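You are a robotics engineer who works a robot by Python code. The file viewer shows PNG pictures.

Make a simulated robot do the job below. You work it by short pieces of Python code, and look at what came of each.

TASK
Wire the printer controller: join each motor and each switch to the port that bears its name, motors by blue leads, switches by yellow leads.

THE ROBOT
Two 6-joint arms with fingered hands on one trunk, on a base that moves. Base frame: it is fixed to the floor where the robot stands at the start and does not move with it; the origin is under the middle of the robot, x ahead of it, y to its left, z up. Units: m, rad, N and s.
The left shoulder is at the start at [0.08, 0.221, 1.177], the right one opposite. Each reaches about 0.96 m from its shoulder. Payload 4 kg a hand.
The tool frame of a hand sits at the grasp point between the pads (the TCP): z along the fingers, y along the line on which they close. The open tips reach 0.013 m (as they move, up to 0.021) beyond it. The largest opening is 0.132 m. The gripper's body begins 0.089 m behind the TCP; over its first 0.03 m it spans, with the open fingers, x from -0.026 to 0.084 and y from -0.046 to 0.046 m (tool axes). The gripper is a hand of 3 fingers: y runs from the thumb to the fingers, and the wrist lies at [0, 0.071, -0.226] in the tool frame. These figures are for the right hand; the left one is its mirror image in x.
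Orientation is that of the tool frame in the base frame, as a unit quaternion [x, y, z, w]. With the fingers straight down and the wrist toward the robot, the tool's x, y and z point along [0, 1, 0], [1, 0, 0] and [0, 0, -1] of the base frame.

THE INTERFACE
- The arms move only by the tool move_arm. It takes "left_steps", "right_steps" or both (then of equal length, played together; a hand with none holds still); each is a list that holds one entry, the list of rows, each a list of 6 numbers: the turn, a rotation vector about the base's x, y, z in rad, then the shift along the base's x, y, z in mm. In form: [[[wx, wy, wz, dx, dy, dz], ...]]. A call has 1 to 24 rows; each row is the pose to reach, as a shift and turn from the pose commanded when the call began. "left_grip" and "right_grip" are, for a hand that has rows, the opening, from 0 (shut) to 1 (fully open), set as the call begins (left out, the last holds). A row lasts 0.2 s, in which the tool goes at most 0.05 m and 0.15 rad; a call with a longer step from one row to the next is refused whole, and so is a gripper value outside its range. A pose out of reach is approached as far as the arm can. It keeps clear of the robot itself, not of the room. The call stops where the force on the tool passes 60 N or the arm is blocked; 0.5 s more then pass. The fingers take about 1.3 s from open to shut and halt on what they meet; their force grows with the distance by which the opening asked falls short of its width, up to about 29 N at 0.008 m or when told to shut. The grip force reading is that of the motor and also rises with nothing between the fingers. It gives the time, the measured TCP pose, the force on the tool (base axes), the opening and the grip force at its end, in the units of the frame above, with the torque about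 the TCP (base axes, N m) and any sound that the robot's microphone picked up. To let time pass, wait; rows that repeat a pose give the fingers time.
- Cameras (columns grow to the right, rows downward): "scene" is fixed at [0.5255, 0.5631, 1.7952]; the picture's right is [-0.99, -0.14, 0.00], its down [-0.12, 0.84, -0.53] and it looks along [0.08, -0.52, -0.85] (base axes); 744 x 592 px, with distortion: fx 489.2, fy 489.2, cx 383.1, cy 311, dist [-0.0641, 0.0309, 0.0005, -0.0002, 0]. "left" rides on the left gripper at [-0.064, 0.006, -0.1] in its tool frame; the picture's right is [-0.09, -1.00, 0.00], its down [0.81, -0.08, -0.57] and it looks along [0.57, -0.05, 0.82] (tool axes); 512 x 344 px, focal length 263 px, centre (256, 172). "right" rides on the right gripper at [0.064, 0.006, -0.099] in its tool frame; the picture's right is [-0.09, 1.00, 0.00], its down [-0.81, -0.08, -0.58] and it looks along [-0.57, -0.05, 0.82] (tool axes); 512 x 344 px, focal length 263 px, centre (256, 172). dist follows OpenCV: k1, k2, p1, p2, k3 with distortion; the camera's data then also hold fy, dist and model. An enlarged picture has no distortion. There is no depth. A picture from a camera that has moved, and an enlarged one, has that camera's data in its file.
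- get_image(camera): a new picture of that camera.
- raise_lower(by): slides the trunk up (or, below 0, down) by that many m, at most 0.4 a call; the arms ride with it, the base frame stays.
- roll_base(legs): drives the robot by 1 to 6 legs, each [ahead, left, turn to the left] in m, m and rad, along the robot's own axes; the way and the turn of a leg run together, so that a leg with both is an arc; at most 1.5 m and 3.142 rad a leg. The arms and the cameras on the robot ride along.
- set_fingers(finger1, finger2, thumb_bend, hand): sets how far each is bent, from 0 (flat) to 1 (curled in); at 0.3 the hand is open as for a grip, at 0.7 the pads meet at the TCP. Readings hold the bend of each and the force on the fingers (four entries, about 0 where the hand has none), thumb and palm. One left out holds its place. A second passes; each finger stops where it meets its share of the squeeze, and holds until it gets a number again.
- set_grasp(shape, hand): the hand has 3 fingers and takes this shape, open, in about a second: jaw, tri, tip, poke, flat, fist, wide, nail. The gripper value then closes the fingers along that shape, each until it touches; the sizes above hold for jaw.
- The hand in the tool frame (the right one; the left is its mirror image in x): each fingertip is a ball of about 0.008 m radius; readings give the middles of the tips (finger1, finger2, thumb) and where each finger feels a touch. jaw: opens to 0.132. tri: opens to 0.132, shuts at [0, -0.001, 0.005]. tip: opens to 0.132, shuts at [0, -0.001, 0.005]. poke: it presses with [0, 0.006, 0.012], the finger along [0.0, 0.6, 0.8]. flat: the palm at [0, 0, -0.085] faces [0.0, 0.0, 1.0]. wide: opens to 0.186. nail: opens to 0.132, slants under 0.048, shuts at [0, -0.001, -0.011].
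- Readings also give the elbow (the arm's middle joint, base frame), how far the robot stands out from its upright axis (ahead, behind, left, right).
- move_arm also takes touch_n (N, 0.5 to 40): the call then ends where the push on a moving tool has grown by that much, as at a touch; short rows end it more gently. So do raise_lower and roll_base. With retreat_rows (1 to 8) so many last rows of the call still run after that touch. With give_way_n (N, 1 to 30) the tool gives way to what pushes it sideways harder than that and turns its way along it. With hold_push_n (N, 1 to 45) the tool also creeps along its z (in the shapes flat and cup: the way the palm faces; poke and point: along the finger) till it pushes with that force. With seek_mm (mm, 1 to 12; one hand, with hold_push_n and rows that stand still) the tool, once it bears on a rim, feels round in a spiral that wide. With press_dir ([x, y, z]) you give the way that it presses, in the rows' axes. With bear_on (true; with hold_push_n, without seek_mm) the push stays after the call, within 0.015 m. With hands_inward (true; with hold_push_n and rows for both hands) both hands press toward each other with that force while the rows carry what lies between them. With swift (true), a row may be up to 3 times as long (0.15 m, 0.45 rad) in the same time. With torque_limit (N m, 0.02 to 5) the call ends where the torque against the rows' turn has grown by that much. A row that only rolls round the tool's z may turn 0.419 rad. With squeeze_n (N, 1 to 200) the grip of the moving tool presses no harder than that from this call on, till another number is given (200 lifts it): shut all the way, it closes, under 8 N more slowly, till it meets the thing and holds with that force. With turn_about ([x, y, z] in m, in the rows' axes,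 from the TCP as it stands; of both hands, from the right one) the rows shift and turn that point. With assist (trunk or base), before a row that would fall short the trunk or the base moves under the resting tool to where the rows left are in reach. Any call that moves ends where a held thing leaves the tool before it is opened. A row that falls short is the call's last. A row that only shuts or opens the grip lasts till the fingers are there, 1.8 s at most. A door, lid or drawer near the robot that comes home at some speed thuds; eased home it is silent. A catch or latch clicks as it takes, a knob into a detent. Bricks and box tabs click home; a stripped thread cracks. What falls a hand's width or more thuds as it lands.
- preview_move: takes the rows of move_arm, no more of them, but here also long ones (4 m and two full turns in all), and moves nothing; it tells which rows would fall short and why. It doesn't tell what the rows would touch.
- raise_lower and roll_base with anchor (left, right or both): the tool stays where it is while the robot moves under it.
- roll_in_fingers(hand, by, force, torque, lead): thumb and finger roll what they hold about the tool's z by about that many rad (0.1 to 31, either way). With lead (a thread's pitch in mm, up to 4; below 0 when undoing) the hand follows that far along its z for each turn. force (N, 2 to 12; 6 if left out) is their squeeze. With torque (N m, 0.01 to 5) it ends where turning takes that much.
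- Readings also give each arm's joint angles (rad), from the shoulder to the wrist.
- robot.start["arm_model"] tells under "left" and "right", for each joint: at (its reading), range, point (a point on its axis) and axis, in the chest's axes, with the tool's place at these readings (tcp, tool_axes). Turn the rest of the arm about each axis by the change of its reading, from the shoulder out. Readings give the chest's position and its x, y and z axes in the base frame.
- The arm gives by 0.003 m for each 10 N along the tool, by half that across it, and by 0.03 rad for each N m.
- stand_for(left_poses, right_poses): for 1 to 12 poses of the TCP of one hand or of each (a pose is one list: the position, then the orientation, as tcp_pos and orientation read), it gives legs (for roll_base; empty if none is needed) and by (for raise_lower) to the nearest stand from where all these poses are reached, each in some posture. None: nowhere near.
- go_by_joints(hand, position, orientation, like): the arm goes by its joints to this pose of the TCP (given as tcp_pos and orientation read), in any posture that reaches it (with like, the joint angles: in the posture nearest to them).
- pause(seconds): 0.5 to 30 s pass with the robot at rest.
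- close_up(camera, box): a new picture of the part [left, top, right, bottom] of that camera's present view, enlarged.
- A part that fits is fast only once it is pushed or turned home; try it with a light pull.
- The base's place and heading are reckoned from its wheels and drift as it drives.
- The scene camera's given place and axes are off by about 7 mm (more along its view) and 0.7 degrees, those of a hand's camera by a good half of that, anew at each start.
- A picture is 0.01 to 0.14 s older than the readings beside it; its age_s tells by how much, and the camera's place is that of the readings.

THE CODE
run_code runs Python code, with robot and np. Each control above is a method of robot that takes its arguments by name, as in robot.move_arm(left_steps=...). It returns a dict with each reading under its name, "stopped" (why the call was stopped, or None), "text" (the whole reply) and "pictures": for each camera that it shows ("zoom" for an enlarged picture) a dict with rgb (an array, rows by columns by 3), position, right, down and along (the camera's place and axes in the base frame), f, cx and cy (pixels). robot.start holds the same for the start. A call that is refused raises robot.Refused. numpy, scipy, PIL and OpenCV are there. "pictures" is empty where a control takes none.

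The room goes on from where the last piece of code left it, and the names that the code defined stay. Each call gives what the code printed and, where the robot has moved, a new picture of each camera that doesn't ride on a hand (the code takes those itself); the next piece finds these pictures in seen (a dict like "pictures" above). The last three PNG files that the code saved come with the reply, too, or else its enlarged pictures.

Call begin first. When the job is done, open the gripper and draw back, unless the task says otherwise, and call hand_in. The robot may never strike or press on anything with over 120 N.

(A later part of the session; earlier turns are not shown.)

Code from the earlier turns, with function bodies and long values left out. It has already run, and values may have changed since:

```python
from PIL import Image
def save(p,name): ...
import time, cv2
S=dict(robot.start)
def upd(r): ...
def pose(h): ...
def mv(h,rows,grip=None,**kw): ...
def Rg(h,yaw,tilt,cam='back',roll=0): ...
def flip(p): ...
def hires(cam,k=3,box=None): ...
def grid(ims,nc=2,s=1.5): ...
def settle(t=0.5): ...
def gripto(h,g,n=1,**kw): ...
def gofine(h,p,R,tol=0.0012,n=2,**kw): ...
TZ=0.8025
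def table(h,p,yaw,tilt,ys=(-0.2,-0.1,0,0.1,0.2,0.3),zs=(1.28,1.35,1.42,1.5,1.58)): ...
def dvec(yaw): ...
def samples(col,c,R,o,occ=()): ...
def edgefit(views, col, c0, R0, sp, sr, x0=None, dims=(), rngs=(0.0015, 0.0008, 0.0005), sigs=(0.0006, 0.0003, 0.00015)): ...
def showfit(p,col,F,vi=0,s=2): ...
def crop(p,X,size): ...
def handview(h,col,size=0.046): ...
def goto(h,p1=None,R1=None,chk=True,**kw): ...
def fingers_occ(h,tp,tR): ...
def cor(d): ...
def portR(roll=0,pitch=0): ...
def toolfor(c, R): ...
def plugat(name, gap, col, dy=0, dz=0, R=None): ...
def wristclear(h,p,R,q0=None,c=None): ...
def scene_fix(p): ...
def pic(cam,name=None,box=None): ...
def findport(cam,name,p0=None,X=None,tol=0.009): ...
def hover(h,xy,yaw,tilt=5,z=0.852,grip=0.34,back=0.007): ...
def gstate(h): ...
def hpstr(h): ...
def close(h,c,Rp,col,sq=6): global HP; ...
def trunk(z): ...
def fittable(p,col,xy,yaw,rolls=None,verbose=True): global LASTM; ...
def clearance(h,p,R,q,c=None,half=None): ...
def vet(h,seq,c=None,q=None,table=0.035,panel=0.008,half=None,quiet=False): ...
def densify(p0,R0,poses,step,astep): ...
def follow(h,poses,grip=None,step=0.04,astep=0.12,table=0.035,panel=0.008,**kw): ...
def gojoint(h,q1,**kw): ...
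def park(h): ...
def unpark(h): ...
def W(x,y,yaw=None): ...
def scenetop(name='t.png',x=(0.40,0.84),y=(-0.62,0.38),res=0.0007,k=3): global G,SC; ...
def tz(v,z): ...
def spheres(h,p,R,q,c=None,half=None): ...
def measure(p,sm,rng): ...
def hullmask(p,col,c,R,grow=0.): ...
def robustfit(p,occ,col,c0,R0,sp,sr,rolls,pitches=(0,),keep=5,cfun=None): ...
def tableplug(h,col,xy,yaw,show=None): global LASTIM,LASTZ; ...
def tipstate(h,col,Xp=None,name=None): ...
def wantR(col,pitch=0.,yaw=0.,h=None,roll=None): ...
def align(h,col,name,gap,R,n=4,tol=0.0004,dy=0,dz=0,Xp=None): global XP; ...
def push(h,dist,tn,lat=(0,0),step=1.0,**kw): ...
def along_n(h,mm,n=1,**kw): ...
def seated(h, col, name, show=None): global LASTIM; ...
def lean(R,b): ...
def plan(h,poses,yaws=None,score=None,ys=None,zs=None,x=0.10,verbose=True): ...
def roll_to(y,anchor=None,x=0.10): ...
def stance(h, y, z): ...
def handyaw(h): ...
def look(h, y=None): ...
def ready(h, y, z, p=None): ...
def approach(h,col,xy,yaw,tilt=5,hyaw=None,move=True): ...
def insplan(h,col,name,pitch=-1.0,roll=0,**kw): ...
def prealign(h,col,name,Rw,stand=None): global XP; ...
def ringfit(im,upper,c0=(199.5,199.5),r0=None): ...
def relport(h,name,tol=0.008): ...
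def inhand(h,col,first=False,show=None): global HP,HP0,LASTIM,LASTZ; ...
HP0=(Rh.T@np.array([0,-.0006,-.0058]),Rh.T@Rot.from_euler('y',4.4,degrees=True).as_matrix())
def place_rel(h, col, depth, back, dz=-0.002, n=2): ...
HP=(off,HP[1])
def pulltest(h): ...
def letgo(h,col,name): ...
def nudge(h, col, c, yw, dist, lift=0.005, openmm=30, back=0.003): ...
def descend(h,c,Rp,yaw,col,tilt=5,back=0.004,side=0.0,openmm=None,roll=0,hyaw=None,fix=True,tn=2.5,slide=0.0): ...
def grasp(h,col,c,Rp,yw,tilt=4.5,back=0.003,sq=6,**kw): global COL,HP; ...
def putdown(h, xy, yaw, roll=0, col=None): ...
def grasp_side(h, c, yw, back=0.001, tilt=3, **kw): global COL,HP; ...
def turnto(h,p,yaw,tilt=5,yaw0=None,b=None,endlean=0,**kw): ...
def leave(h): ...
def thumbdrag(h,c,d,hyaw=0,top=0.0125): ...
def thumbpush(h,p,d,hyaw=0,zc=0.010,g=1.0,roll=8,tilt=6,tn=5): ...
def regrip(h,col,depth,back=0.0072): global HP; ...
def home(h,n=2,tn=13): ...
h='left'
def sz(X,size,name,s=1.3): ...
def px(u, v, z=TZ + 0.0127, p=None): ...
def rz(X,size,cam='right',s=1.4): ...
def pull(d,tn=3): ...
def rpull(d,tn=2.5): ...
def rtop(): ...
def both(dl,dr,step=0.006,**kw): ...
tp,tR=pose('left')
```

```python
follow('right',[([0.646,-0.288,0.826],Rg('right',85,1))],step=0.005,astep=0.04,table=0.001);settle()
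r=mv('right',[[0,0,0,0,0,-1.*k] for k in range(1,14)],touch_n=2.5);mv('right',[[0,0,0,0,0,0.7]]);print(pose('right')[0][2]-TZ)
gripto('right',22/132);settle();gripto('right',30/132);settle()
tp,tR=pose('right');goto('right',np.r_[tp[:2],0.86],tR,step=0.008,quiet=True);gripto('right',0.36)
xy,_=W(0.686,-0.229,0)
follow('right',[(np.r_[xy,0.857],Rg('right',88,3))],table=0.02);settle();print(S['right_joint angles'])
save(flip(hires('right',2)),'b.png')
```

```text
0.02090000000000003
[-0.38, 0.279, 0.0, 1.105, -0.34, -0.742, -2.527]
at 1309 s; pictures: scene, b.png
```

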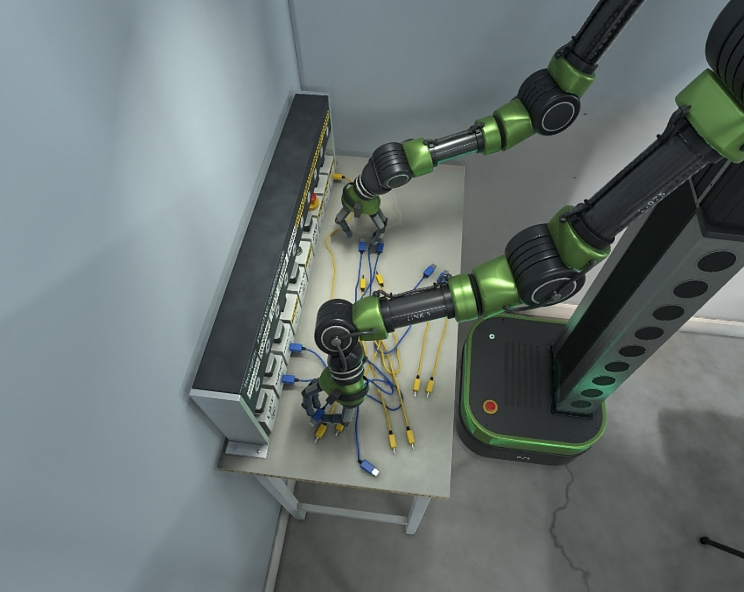

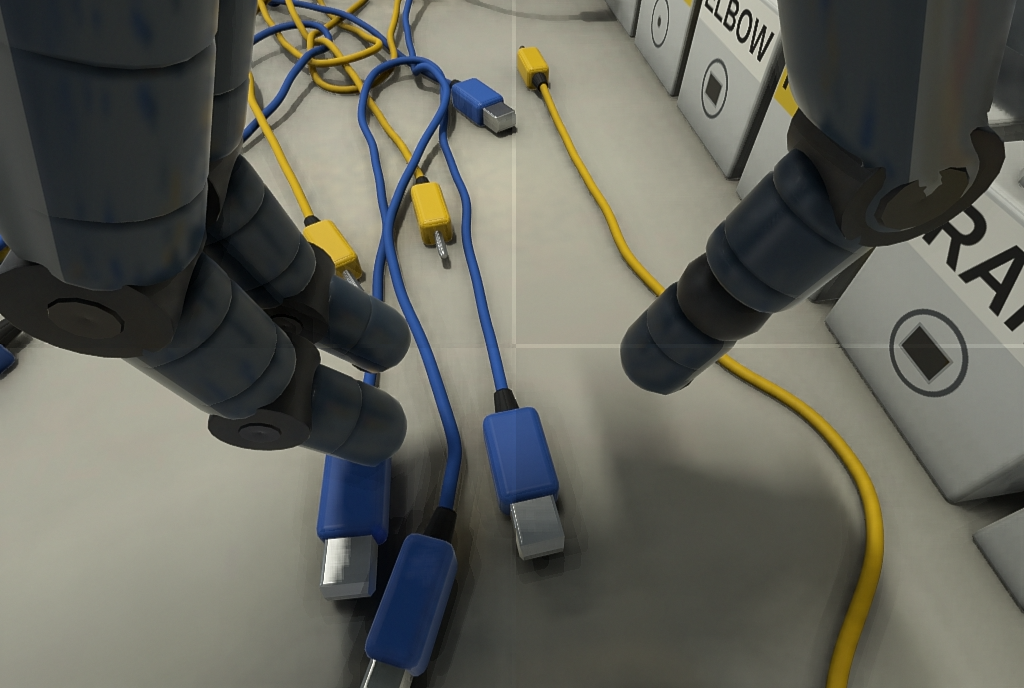

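```python
pr=pic('right');Mp=px(176.5,243,p=pr);Lp=px(260,225,p=pr);print(Mp,Lp)
R=Rg('right',88,0);d=R.T@(Mp-Lp);print(d)
gripto('right',(d[1]*1000-16+2)/132);settle();tips=np.array(S['right_fingertips'])
tgt=Lp-R@tips[2]+[0.001,0,0.008]+0.003*dvec(88)
gofine('right',tgt+[0,0,0.008],R,step=0.008)
r=mv('right',[[0,0,0,0,0,-0.7*k] for k in range(1,22)],touch_n=5);settle()
print(pose('right')[0]-tgt,S['right_finger forces']);fw=dvec(88)
for i in range(7):
    ff=S['right_finger forces'];f,t=ff[0]+ff[1],ff[4]
    if min(f,t)>2.0:break
    df=np.clip((3.5-f)*0.2,-0.4,0.8);dt=np.clip((3.5-t)*0.2,-0.4,0.8)
    mv('right',[list(-fw*(df-dt)/46.)+[0,0,-(df+dt)/2]]);settle();print(S['right_finger forces'],S['right_mean force'])
save(flip(hires('right',2)),'b.png')
```

```text
[ 0.6405 -0.2452  0.8152] [ 0.6857 -0.2408  0.8152]
[0.006 0.045 0.   ]
[-0.0012  0.0013 -0.0004] [0.8, 0.0, 0.0, 0.0, 1.4, 0.0]
[1.0, 0.0, 0.0, 0.0, 1.4, 0.0] [0.37, -0.31, 2.16]
[2.1, 0.0, 0.1, 0.0, 2.7, 0.0] [-0.14, 0.31, 4.86]
at 1319 s; pictures: scene, b.png
```

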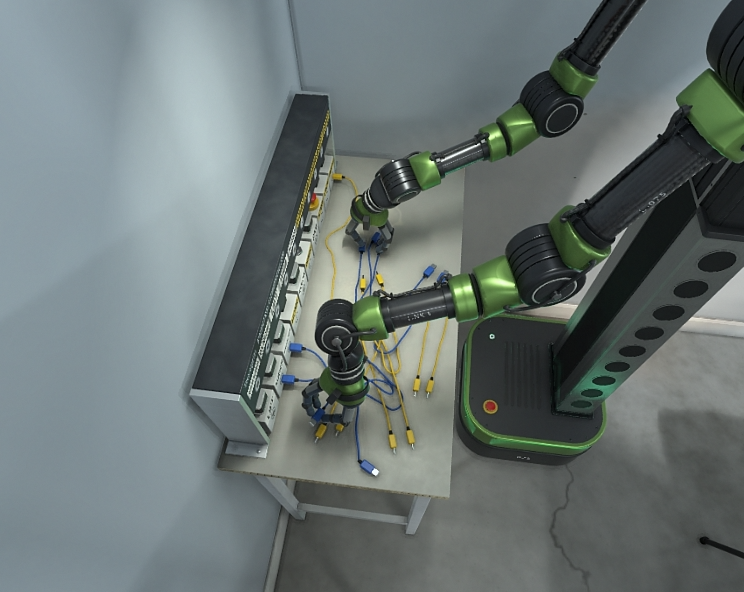

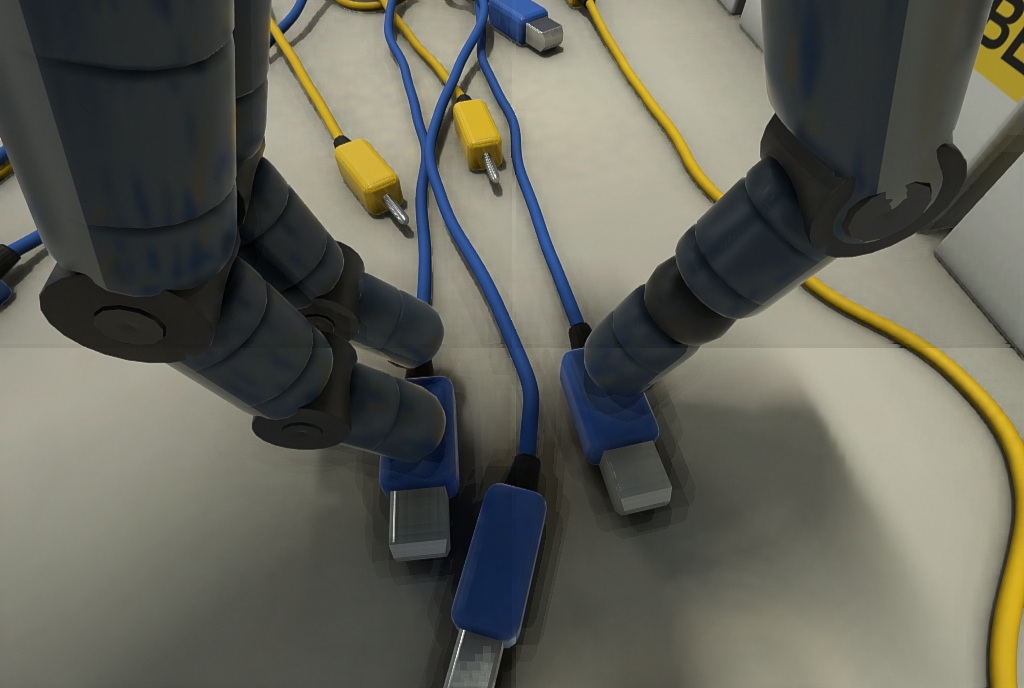

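```python
ims=[]
for i in range(2):
    r=pull([-0.003,0.06,0.045],tn=2.6);ims+= [cv2.resize(flip(pic('right'))['rgb'],(744,500)),sz([0.66,-0.10,0.85],0.34,None,1)[46:546]]
    if r['stopped']:break
Image.fromarray(grid(ims,2,1)).save('a.png')
```

```text
ok [0.6861 0.2953 0.9175] [-0.24, -0.19, -0.02] [0.9, 0.0, 0.0, 0.1, 3.4, 0.0] [-0.85, 0.12, 4.44] []
ok [0.6831 0.355  0.9629] [0.0, -0.33, -0.14] [1.0, 0.0, 0.0, 0.0, 3.0, 0.1] [0.2, -0.25, 3.83] []
at 1329 s; pictures: scene, a.png
```

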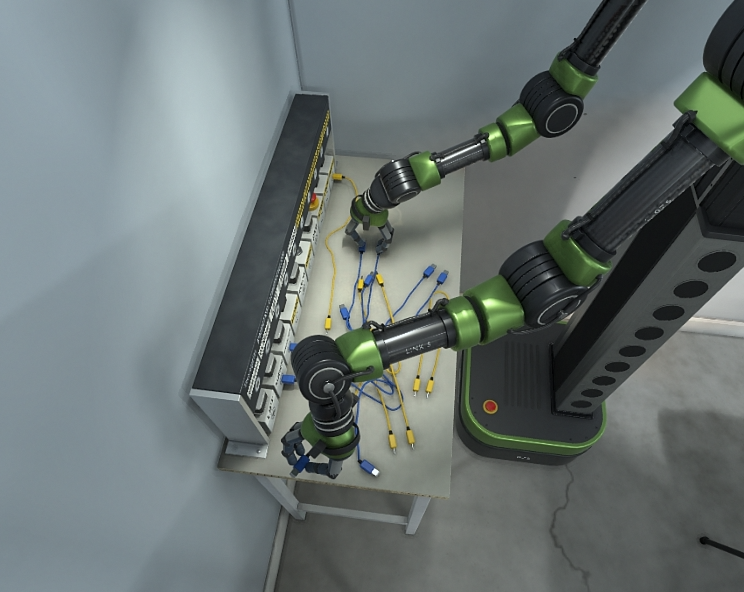

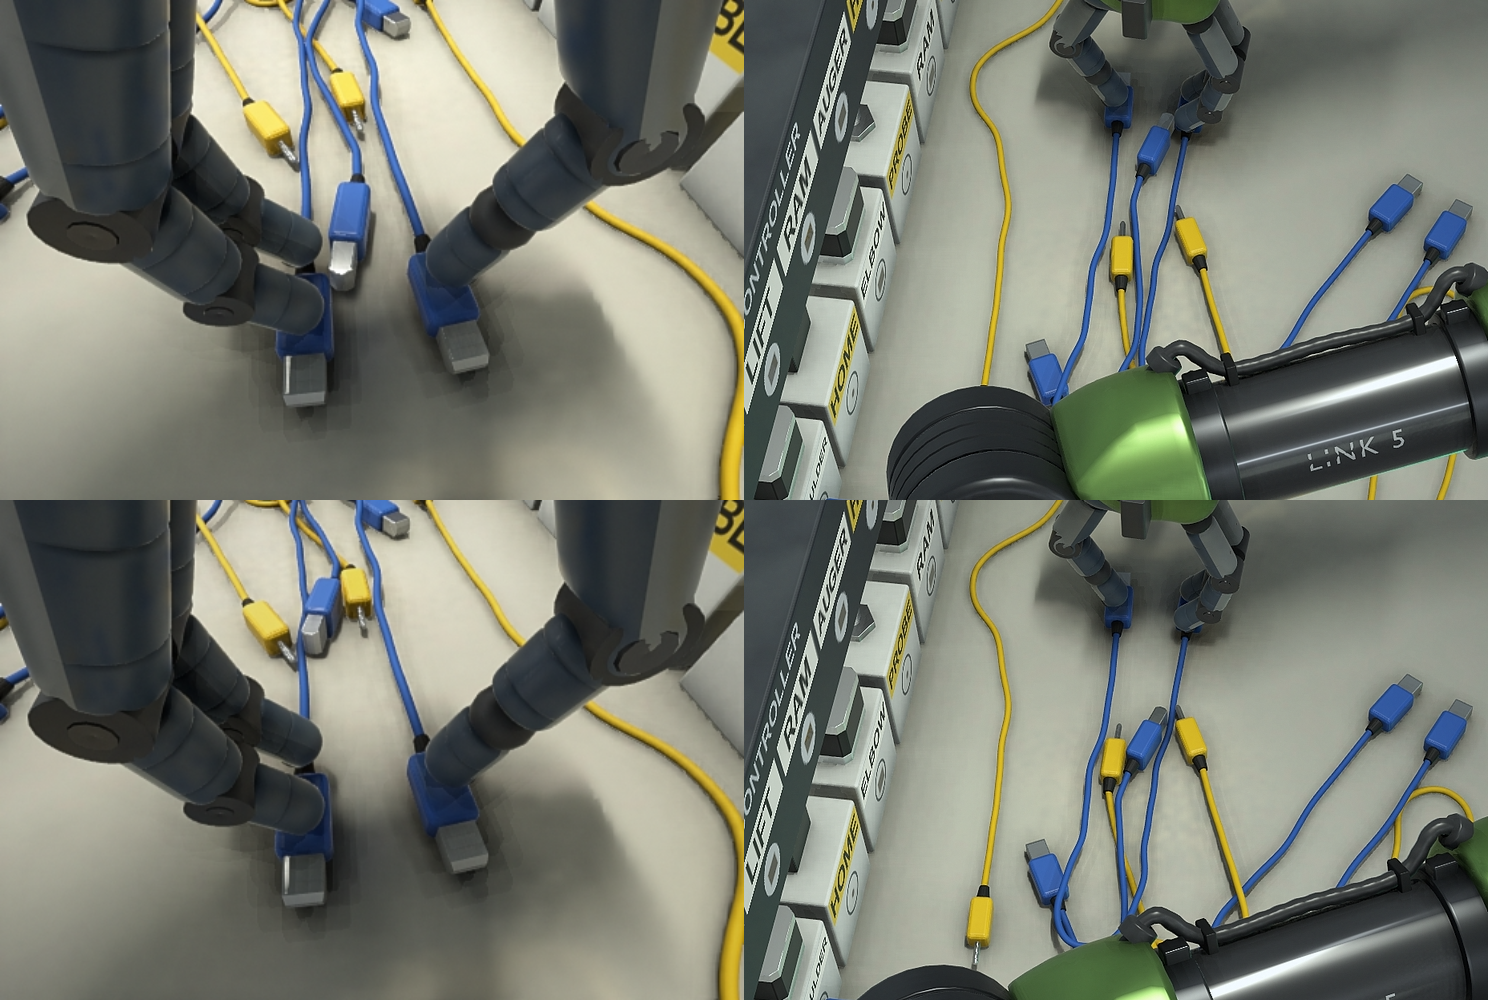

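```python
ims=[]
for p,yaw,tl,el in(([0.68,0.335,1.10],30,20,22),([0.68,0.28,1.22],10,25,25)):
    try: turnto(h,p,yaw,tl,endlean=el,step=0.008,astep=0.05,touch_n=3.2)
    except RuntimeError as e: print(e);break
    settle();print(S['left_mean force'],S['right_finger forces']);ims.append(sz([0.66,-0.04,0.87],0.34,None,1))
Image.fromarray(grid(ims+[ims[-1]]*(len(ims)%2),2,1)).save('a.png');save(flip(pic('right')),'b.png')
```

```text
[-0.23, -0.38, -0.28] [0.7, 0.0, 0.0, 0.0, 3.3, 0.1]
[-0.3, -0.27, -0.26] [0.8, 0.0, 0.1, 0.0, 2.9, 0.0]
at 1342 s; pictures: scene, a.png, b.png
```

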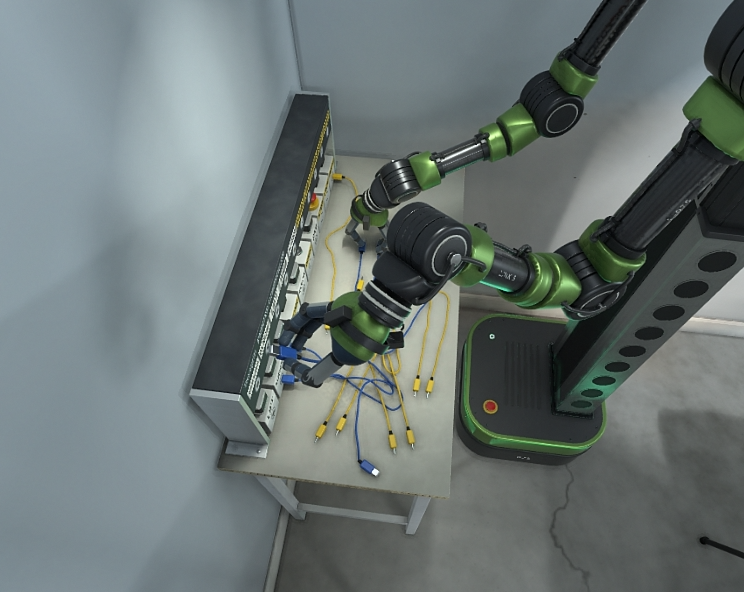

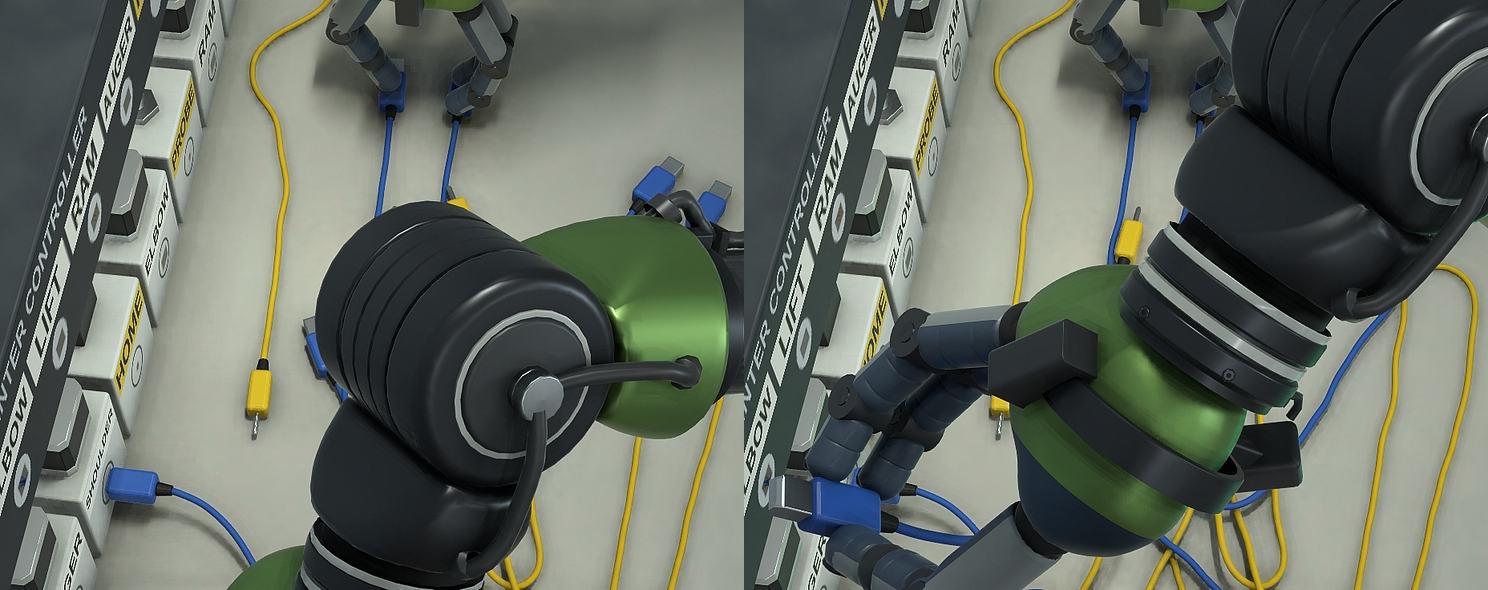

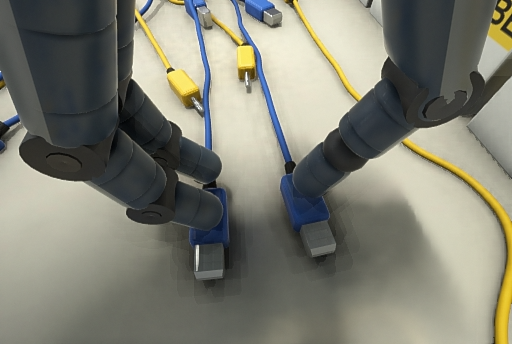

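```python
ims=[]
for p,yaw,tl,el in(([0.70,0.16,1.31],0,30,28),([0.70,0.12,1.37],-5,32,30)):
    try: turnto(h,p,yaw,tl,endlean=el,step=0.008,astep=0.05,touch_n=3.2)
    except RuntimeError as e: print(e);break
    settle();print(S['left_mean force'],S['right_finger forces']);ims.append(sz([0.66,0.0,0.87],0.30,None,1))
Image.fromarray(grid(ims+[ims[-1]]*(len(ims)%2),2,1)).save('a.png');save(flip(pic('right')),'b.png')
```

```text
[-0.12, -0.01, -0.29] [1.2, 0.1, 0.0, 0.0, 2.9, 0.1]
[-0.2, -0.21, -0.4] [1.8, 0.0, 0.0, 0.0, 2.3, 0.1]
at 1354 s; pictures: scene, a.png, b.png
```

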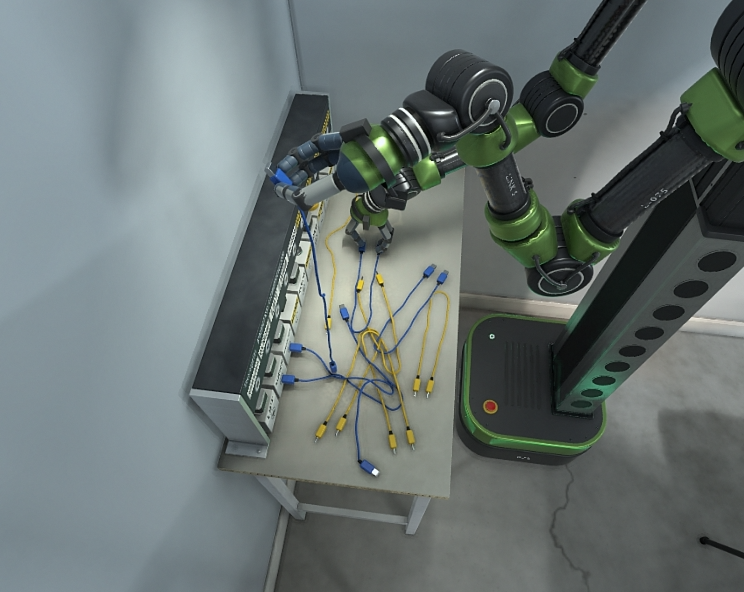

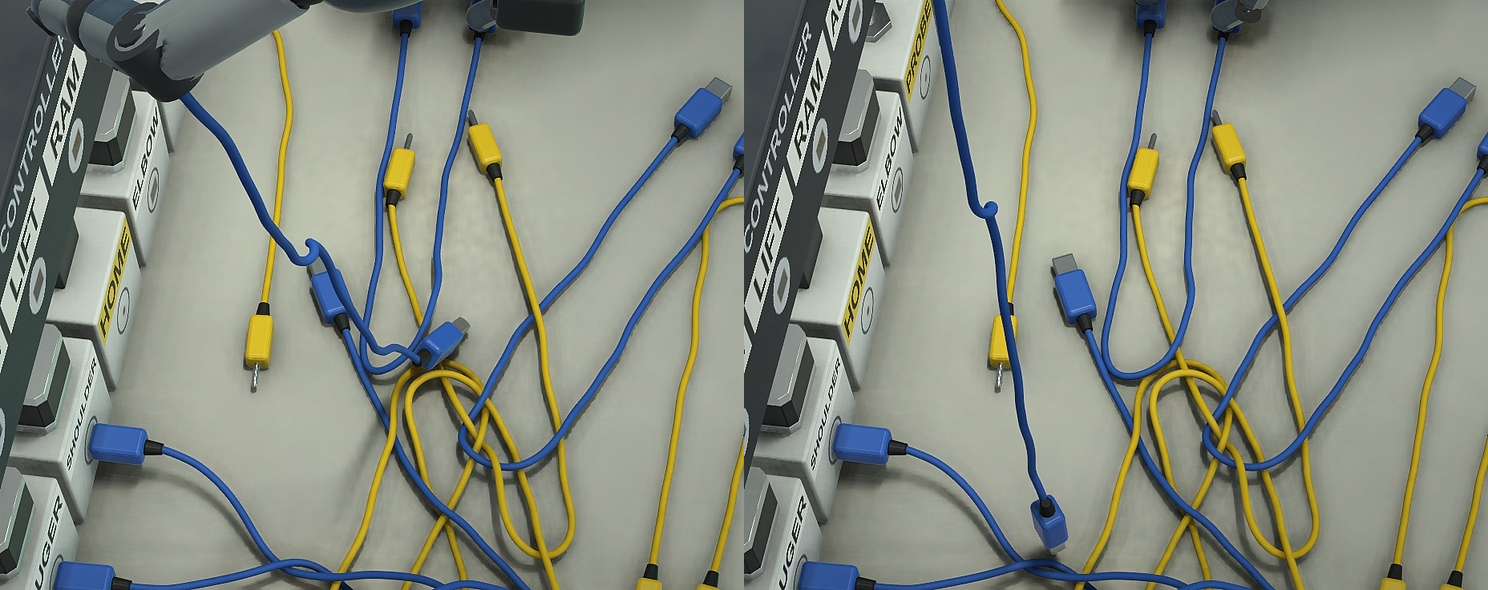

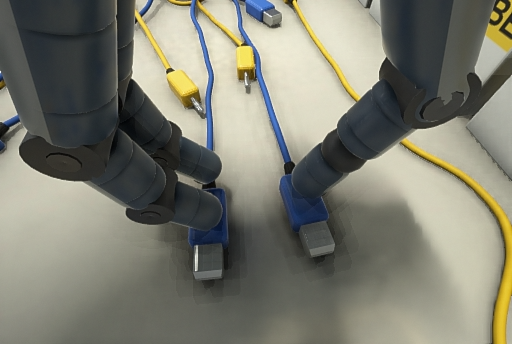

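```python
mv('right',[[0,0,0,0,0,6*k] for k in range(1,11)])
tp,tR=pose(h);follow(h,[(tp+[0.03,-0.08,0.02],tR)],step=0.008);settle(2)
scenetop('t.png',x=(0.43,0.81),y=(-0.22,0.36),res=0.0004,k=5)
```

```text
at 1363 s; pictures: scene, t.png
```

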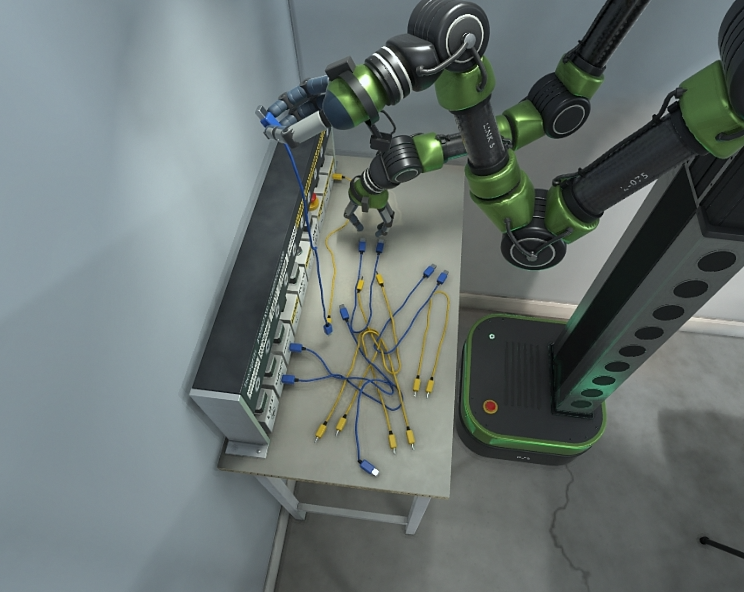

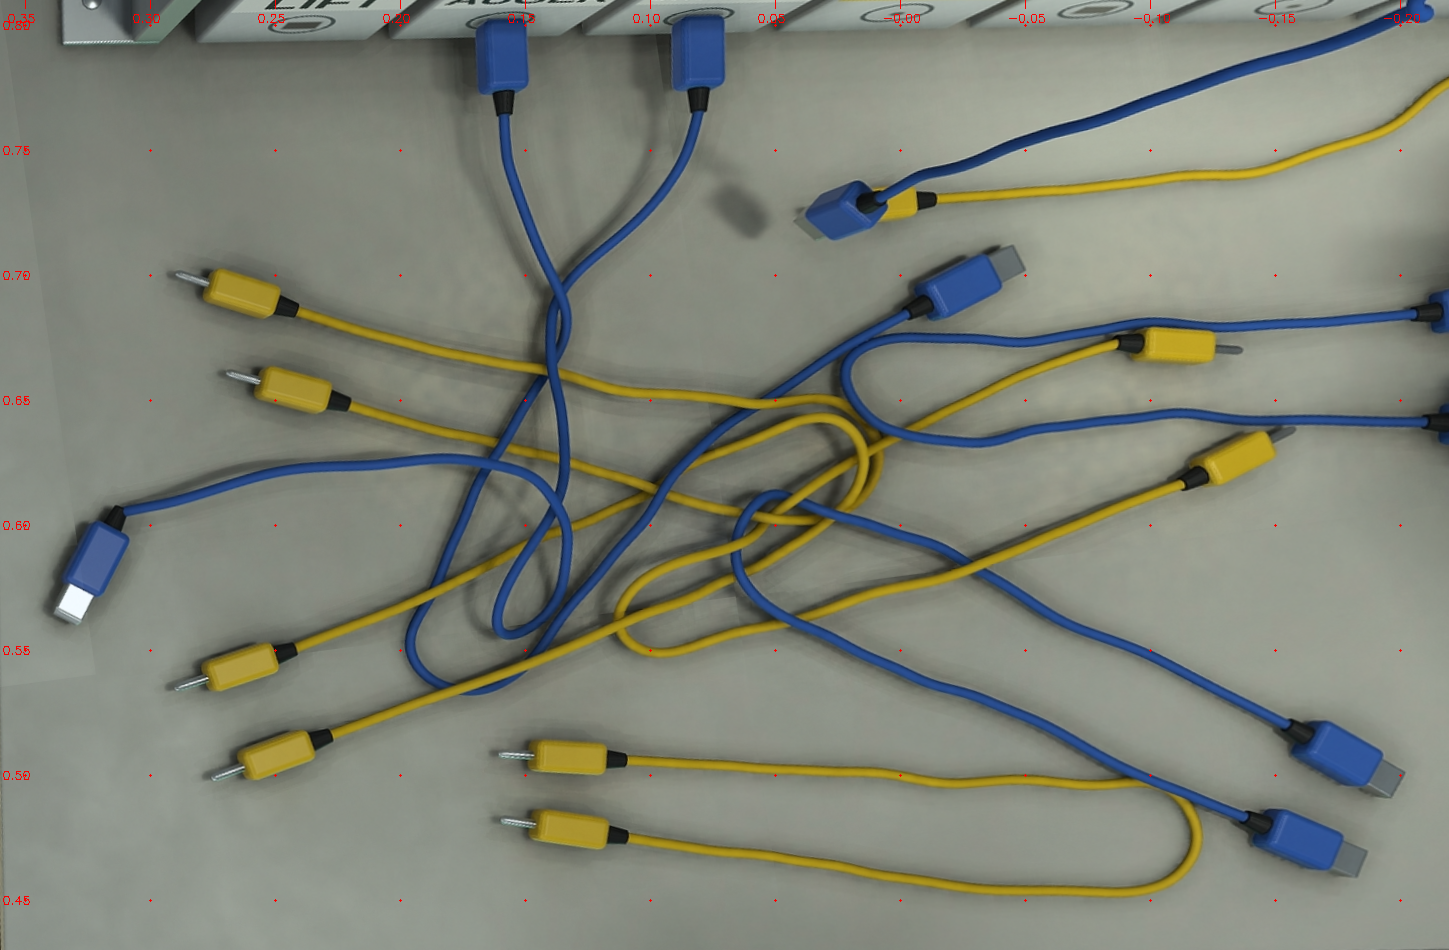

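```python
table('right',np.array([0.728,0.0,0.815]),95,4,ys=(-0.1,-0.05,0,0.05,0.1,0.15,0.2),zs=(1.46,1.5,1.535))
for p,yw_ in (([0.47,-0.33,0.815],90),([0.47,-0.33,0.815],75),([0.47,-0.33,0.815],60),([0.5,-0.48,1.0],60),([0.66,-0.47,1.25],60)):
    table('right',np.array(p),yw_,5,ys=(-0.21,-0.1,0,0.1),zs=(1.46,1.535))
print(pose('left')[0],S['chest position'],S['left_elbow'])
```

```text
right [0.728 0.    0.815] 95 4   y: (-0.1, -0.05, 0, 0.05, 0.1, 0.15, 0.2)
1.46  0.31  0.45  0.30  0.16  0.02    -     - 
1.5    -   0.23  0.37  0.19  0.02    -     - 
1.535    -     -   0.03  0.26  0.04    -     - 
right [ 0.47  -0.33   0.815] 90 5   y: (-0.21, -0.1, 0, 0.1)
1.46  0.33    -     -     - 
1.535  0.41    -     -     - 
right [ 0.47  -0.33   0.815] 75 5   y: (-0.21, -0.1, 0, 0.1)
1.46  0.69  0.16    -     - 
1.535  0.62  0.19    -     - 
right [ 0.47  -0.33   0.815] 60 5   y: (-0.21, -0.1, 0, 0.1)
1.46  0.71  0.61  0.04    - 
1.535  0.81  0.55  0.05    - 
right [ 0.5  -0.48  1.  ] 60 5   y: (-0.21, -0.1, 0, 0.1)
1.46  0.21    -     -     - 
1.535  0.31    -     -     - 
right [ 0.66 -0.47  1.25] 60 5   y: (-0.21, -0.1, 0, 0.1)
1.46    -   0.00    -     - 
1.535  0.13  0.06    -     - 
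[0.7309 0.0392 1.3913] [0.0965, -0.203, 1.5318] [0.3461, -0.0016, 1.1977]
at 1363 s; pictures: none, as the robot has not moved
```

```python
HPL=HP;HP0L=HP0
tp,tR=pose('left');follow('left',[(tp+[-0.03,0.04,0.045],lean(tR,4))],step=0.008)
tp,tR=pose('right');follow('right',[([0.66,-0.24,0.99],Rg('right',20,25))]);gripto('right',0.9)
roll_to(0.01);trunk(1.50);look('right');gripto('right',0.36)
xy,yy=W(0.728,0.008,95)
turnto('right',np.r_[xy,0.91],yy,5,panel=0.003)
follow('right',[(np.r_[xy,0.855]-0.003*dvec(yy),Rg('right',yy,5))],table=0.02,panel=0.003);settle()
c,Rp,yw=tableplug('right','y',xy,yy,show='a.png');save(flip(pic('right')),'b.png')
```

```text
loc 7 ports; d [ 0.0001 -0.0017 -0.0017  0.0007  0.0004  0.0002  0.0003] med res mm 0.024
table fit q 0.68 out 0.001 [ 0.7277 -0.0031  0.8086] yaw,pitch(down),roll [95.1  2.3  7. ]
at 1384 s; pictures: scene, a.png, b.png
```

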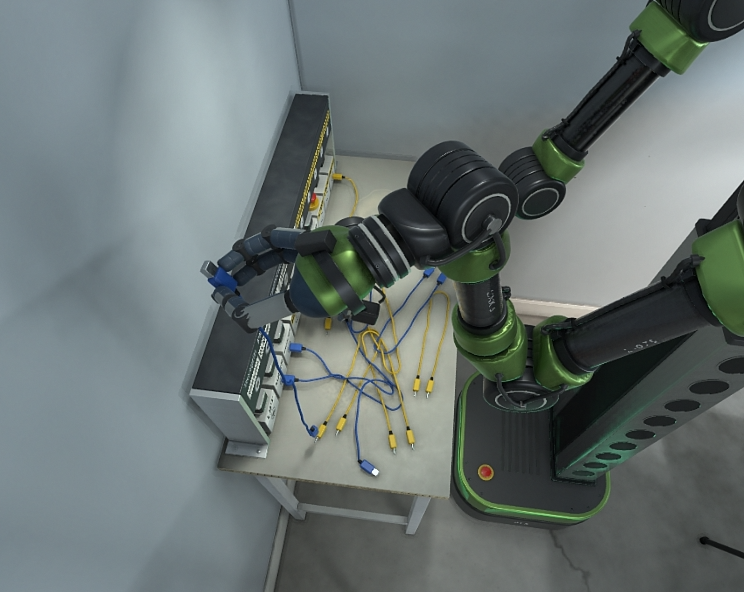

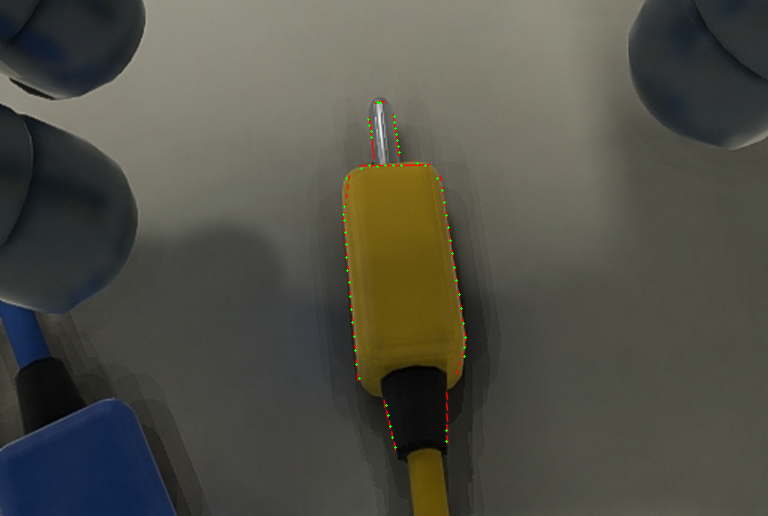

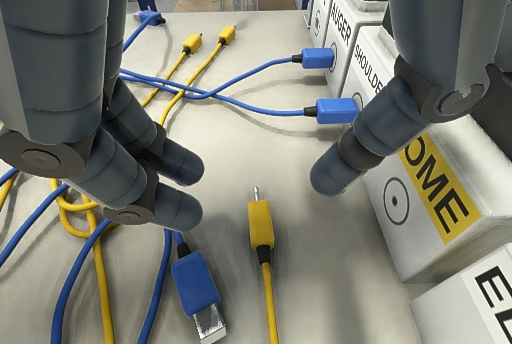

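```python
h='right'
grasp(h,'y',c,Rp,yw,openmm=21)
follow(h,[([0.715,-0.02,0.88],Rg(h,yw-3,8))],table=0.015,panel=0.002,step=0.015)
turnto(h,[0.69,-0.12,1.04],70,15,step=0.02,astep=0.08)
stance(h,-0.21,1.53)
turnto(h,[0.56,-0.34,1.16],35,20,endlean=12,step=0.02,astep=0.08);settle();gstate(h)
print(pose('left')[0])
```

```text
down: err [ 0.9 -0.1] z-TZ 14.0 F [0.58, 0.02, 0.96] [1.0, 0.1, 0.0, 0.0, 0.0, 0.1] touched
t 1402.1 w 0.0101 ff [3.0, 2.8, 0.0, 0.0, 5.7, 0.0] tips [[0.0126, 0.013, 0.0047], [-0.0123, 0.0131, 0.0051], [0.0003, -0.0127, 0.004]] touch [[0.0095, 0.0069, 0.0045], [-0.012, 0.0062, 0.0047], [0.0003, -0.0066, 0.0042]]
q 0.70 out 0.000 in hand: fwd,left,up [ 2.3 -0.9 -7.8] yaw -2.1 pitch(down) 4.2 roll -11.0
t 1418.0 w 0.0101 ff [3.0, 2.7, 0.0, 0.0, 5.7, 0.0] tips [[0.0126, 0.013, 0.0047], [-0.0123, 0.0131, 0.0051], [0.0003, -0.0127, 0.004]] touch [[0.01, 0.0071, 0.0052], [-0.0105, 0.0063, 0.0042], [0.0, -0.0059, 0.0039]]
[0.7054 0.068  1.4341]
at 1418 s; pictures: scene, a.png
```

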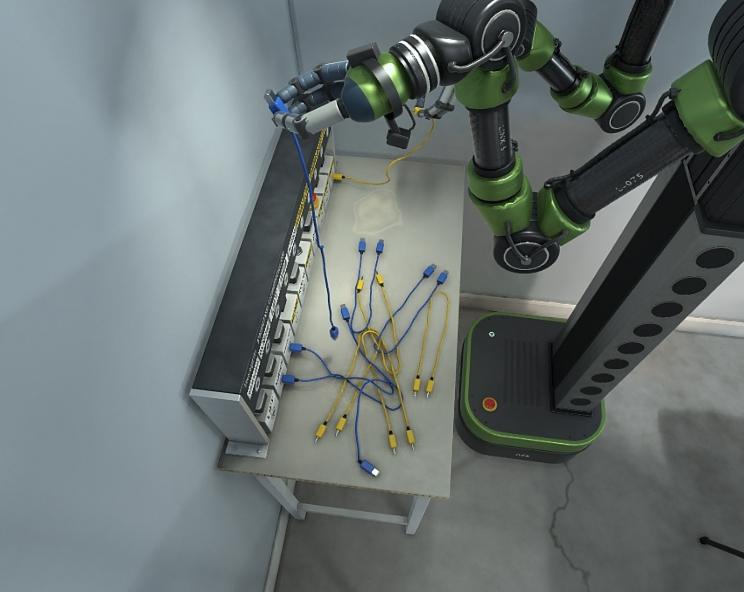

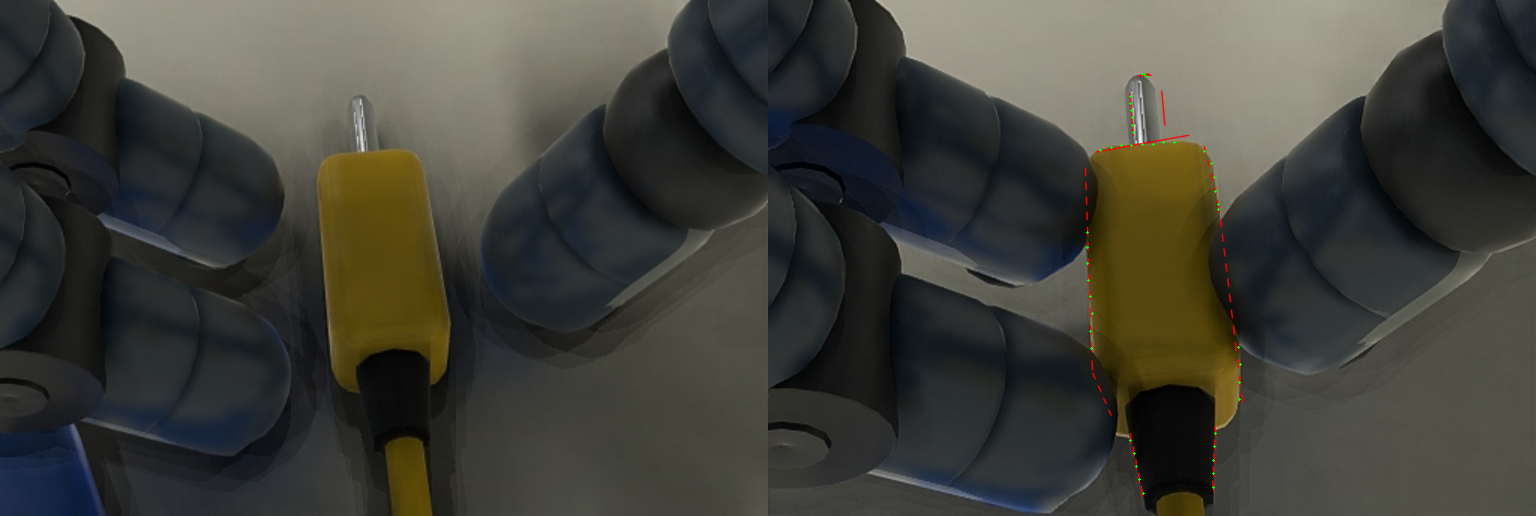

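```python
turnto(h,[0.51,-0.475,1.06],20,18,endlean=5,step=0.02,astep=0.08)
turnto(h,[0.50,-0.475,0.95],20,10,step=0.015,astep=0.08)
turnto(h,[0.545,-0.43,0.87],25,6,step=0.015,astep=0.08,table=0.02);settle()
a=sz([0.62,-0.45,0.83],0.4,'a.png',1.2)
inhand(h,'y')
c,Rp,yw=putdown(h,[0.575,-0.42],25)
tp,tR=pose(h);turnto(h,[0.58,-0.38,0.99],0,22);settle()
scenetop('t.png')
```

```text
q 0.81 out 0.000 in hand: fwd,left,up [ 2.1 -0.6 -7.7] yaw -0.0 pitch(down) 3.4 roll 4.1
table fit q 0.89 out 0.000 [ 0.5704 -0.4162  0.8105] yaw,pitch(down),roll [ 27.5   0.2 -30.2]
at 1441 s; pictures: scene, a.png, t.png
```

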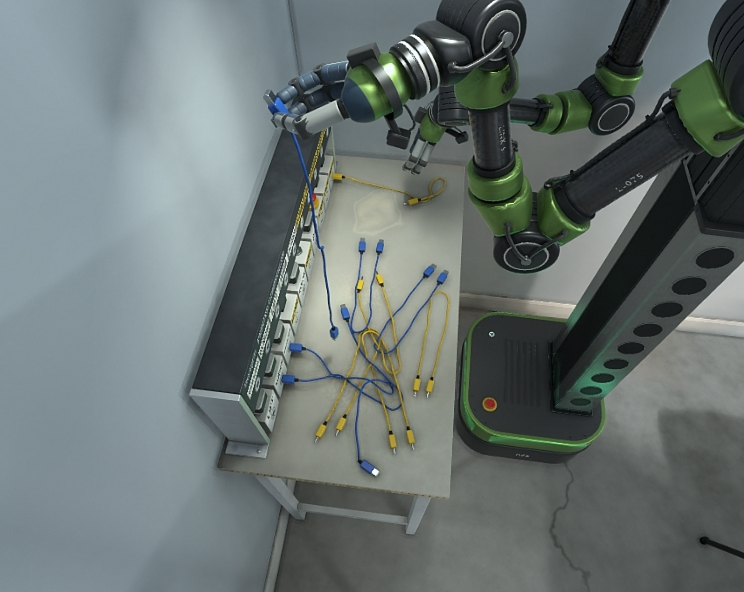

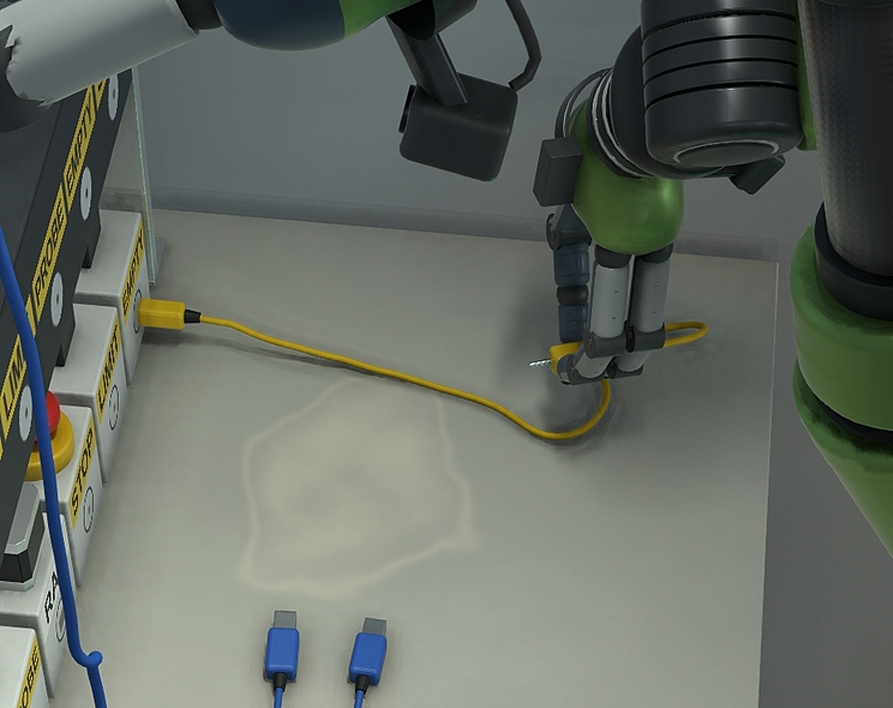

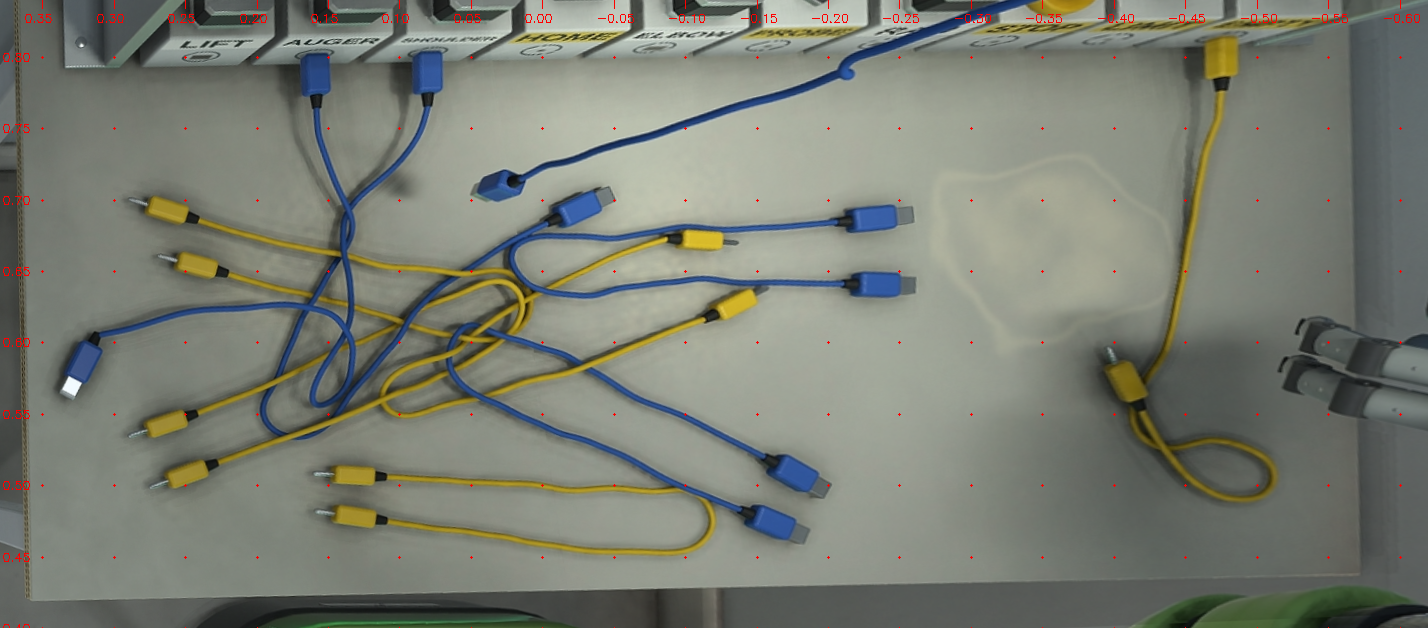

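```python
park('right');h='left';HP=HPL;HP0=HP0L;COL='b'
tp,tR=pose(h)
follow(h,[([0.735,-0.235,1.385],tR)],step=0.01);upd(robot.pause(seconds=3))
sz([0.72,-0.22,0.85],0.16,'a.png',1.2);print(S[h+'_joint angles']);gstate(h)
```

```text
[-0.716, 0.524, 0.0, 1.97, -1.258, -1.689, -1.241]
t 1457.4 w 0.0153 ff [2.5, 2.4, 0.0, 0.0, 4.7, 0.0] tips [[-0.012, 0.0157, 0.0048], [0.0117, 0.0139, 0.0051], [-0.0002, -0.0153, 0.0038]] touch [[-0.0101, 0.0096, 0.0049], [0.0112, 0.008, 0.0052], [0.0005, -0.009, 0.0037]]
at 1458 s; pictures: scene, a.png
```

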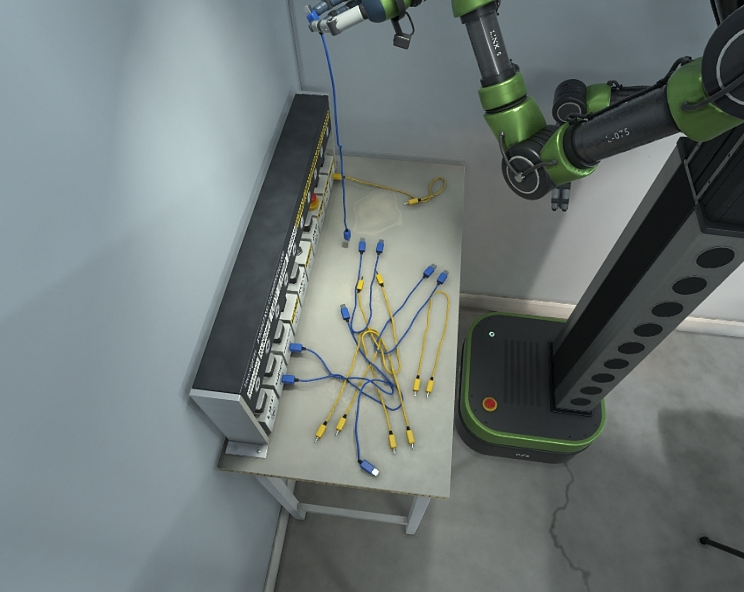

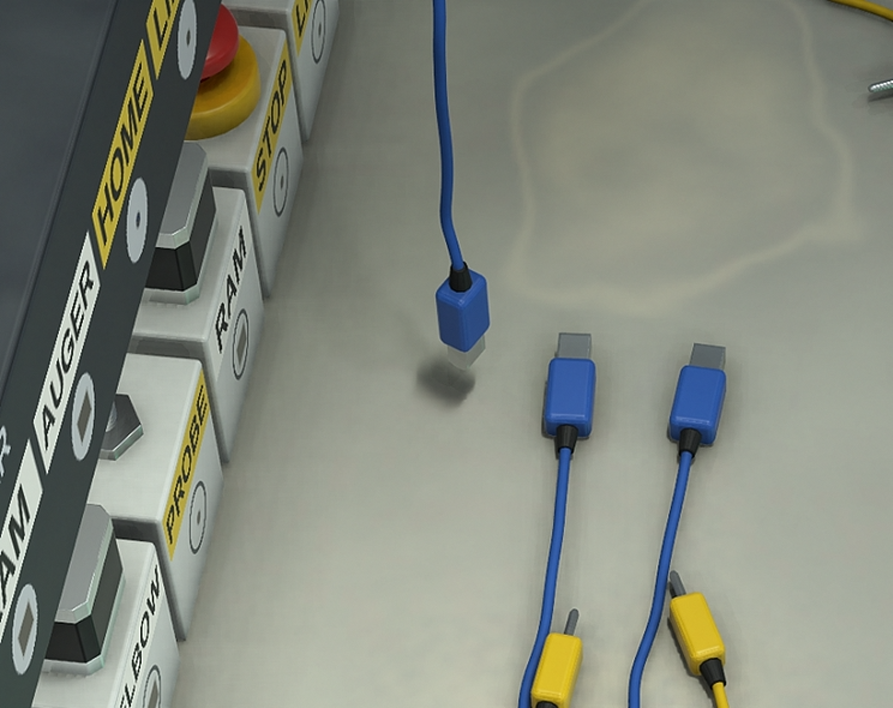

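```python
tp,tR=pose(h)
follow(h,[([0.737,-0.232,1.368],tR),([0.738,-0.19,1.335],tR),([0.74,-0.13,1.27],Rg(h,-5,55))],step=0.006,astep=0.04);settle()
a=sz([0.72,-0.18,0.85],0.22,None,1)
follow(h,[([0.742,0.02,1.11],Rg(h,0,38))],step=0.01,astep=0.05)
stance(h,-0.05,1.43)
follow(h,[([0.735,0.14,0.98],Rg(h,0,20)),([0.722,0.225,0.89],Rg(h,0,8))],step=0.01,astep=0.05);settle()
b=sz([0.72,-0.18,0.85],0.22,None,1);Image.fromarray(grid([a,b],2,1)).save('a.png')
col='b';name='lLIFT';inhand(h,col,show='b.png');Rw,y,z=insplan(h,col,name,pitch=2.5)
```

```text
q 0.65 out 0.003 in hand: fwd,left,up [ 0.6 -0.5 -6.4] yaw 2.8 pitch(down) 4.2 roll 3.1
stance y -0.05 z 1.43 margin 0.45 [ 0.01  0.56  0.    0.88 -0.66 -1.36 -1.45]
{'e': np.float64(0.0), 'm': np.float64(0.58), 'wrist': np.float64(0.0099), 'wz': np.float64(1.059), 'palm': np.float64(0.0069), 'q': array([ 0.01,  0.56,  0.  ,  0.88, -0.66, -1.36, -1.45])}
at 1484 s; pictures: scene, a.png, b.png
```

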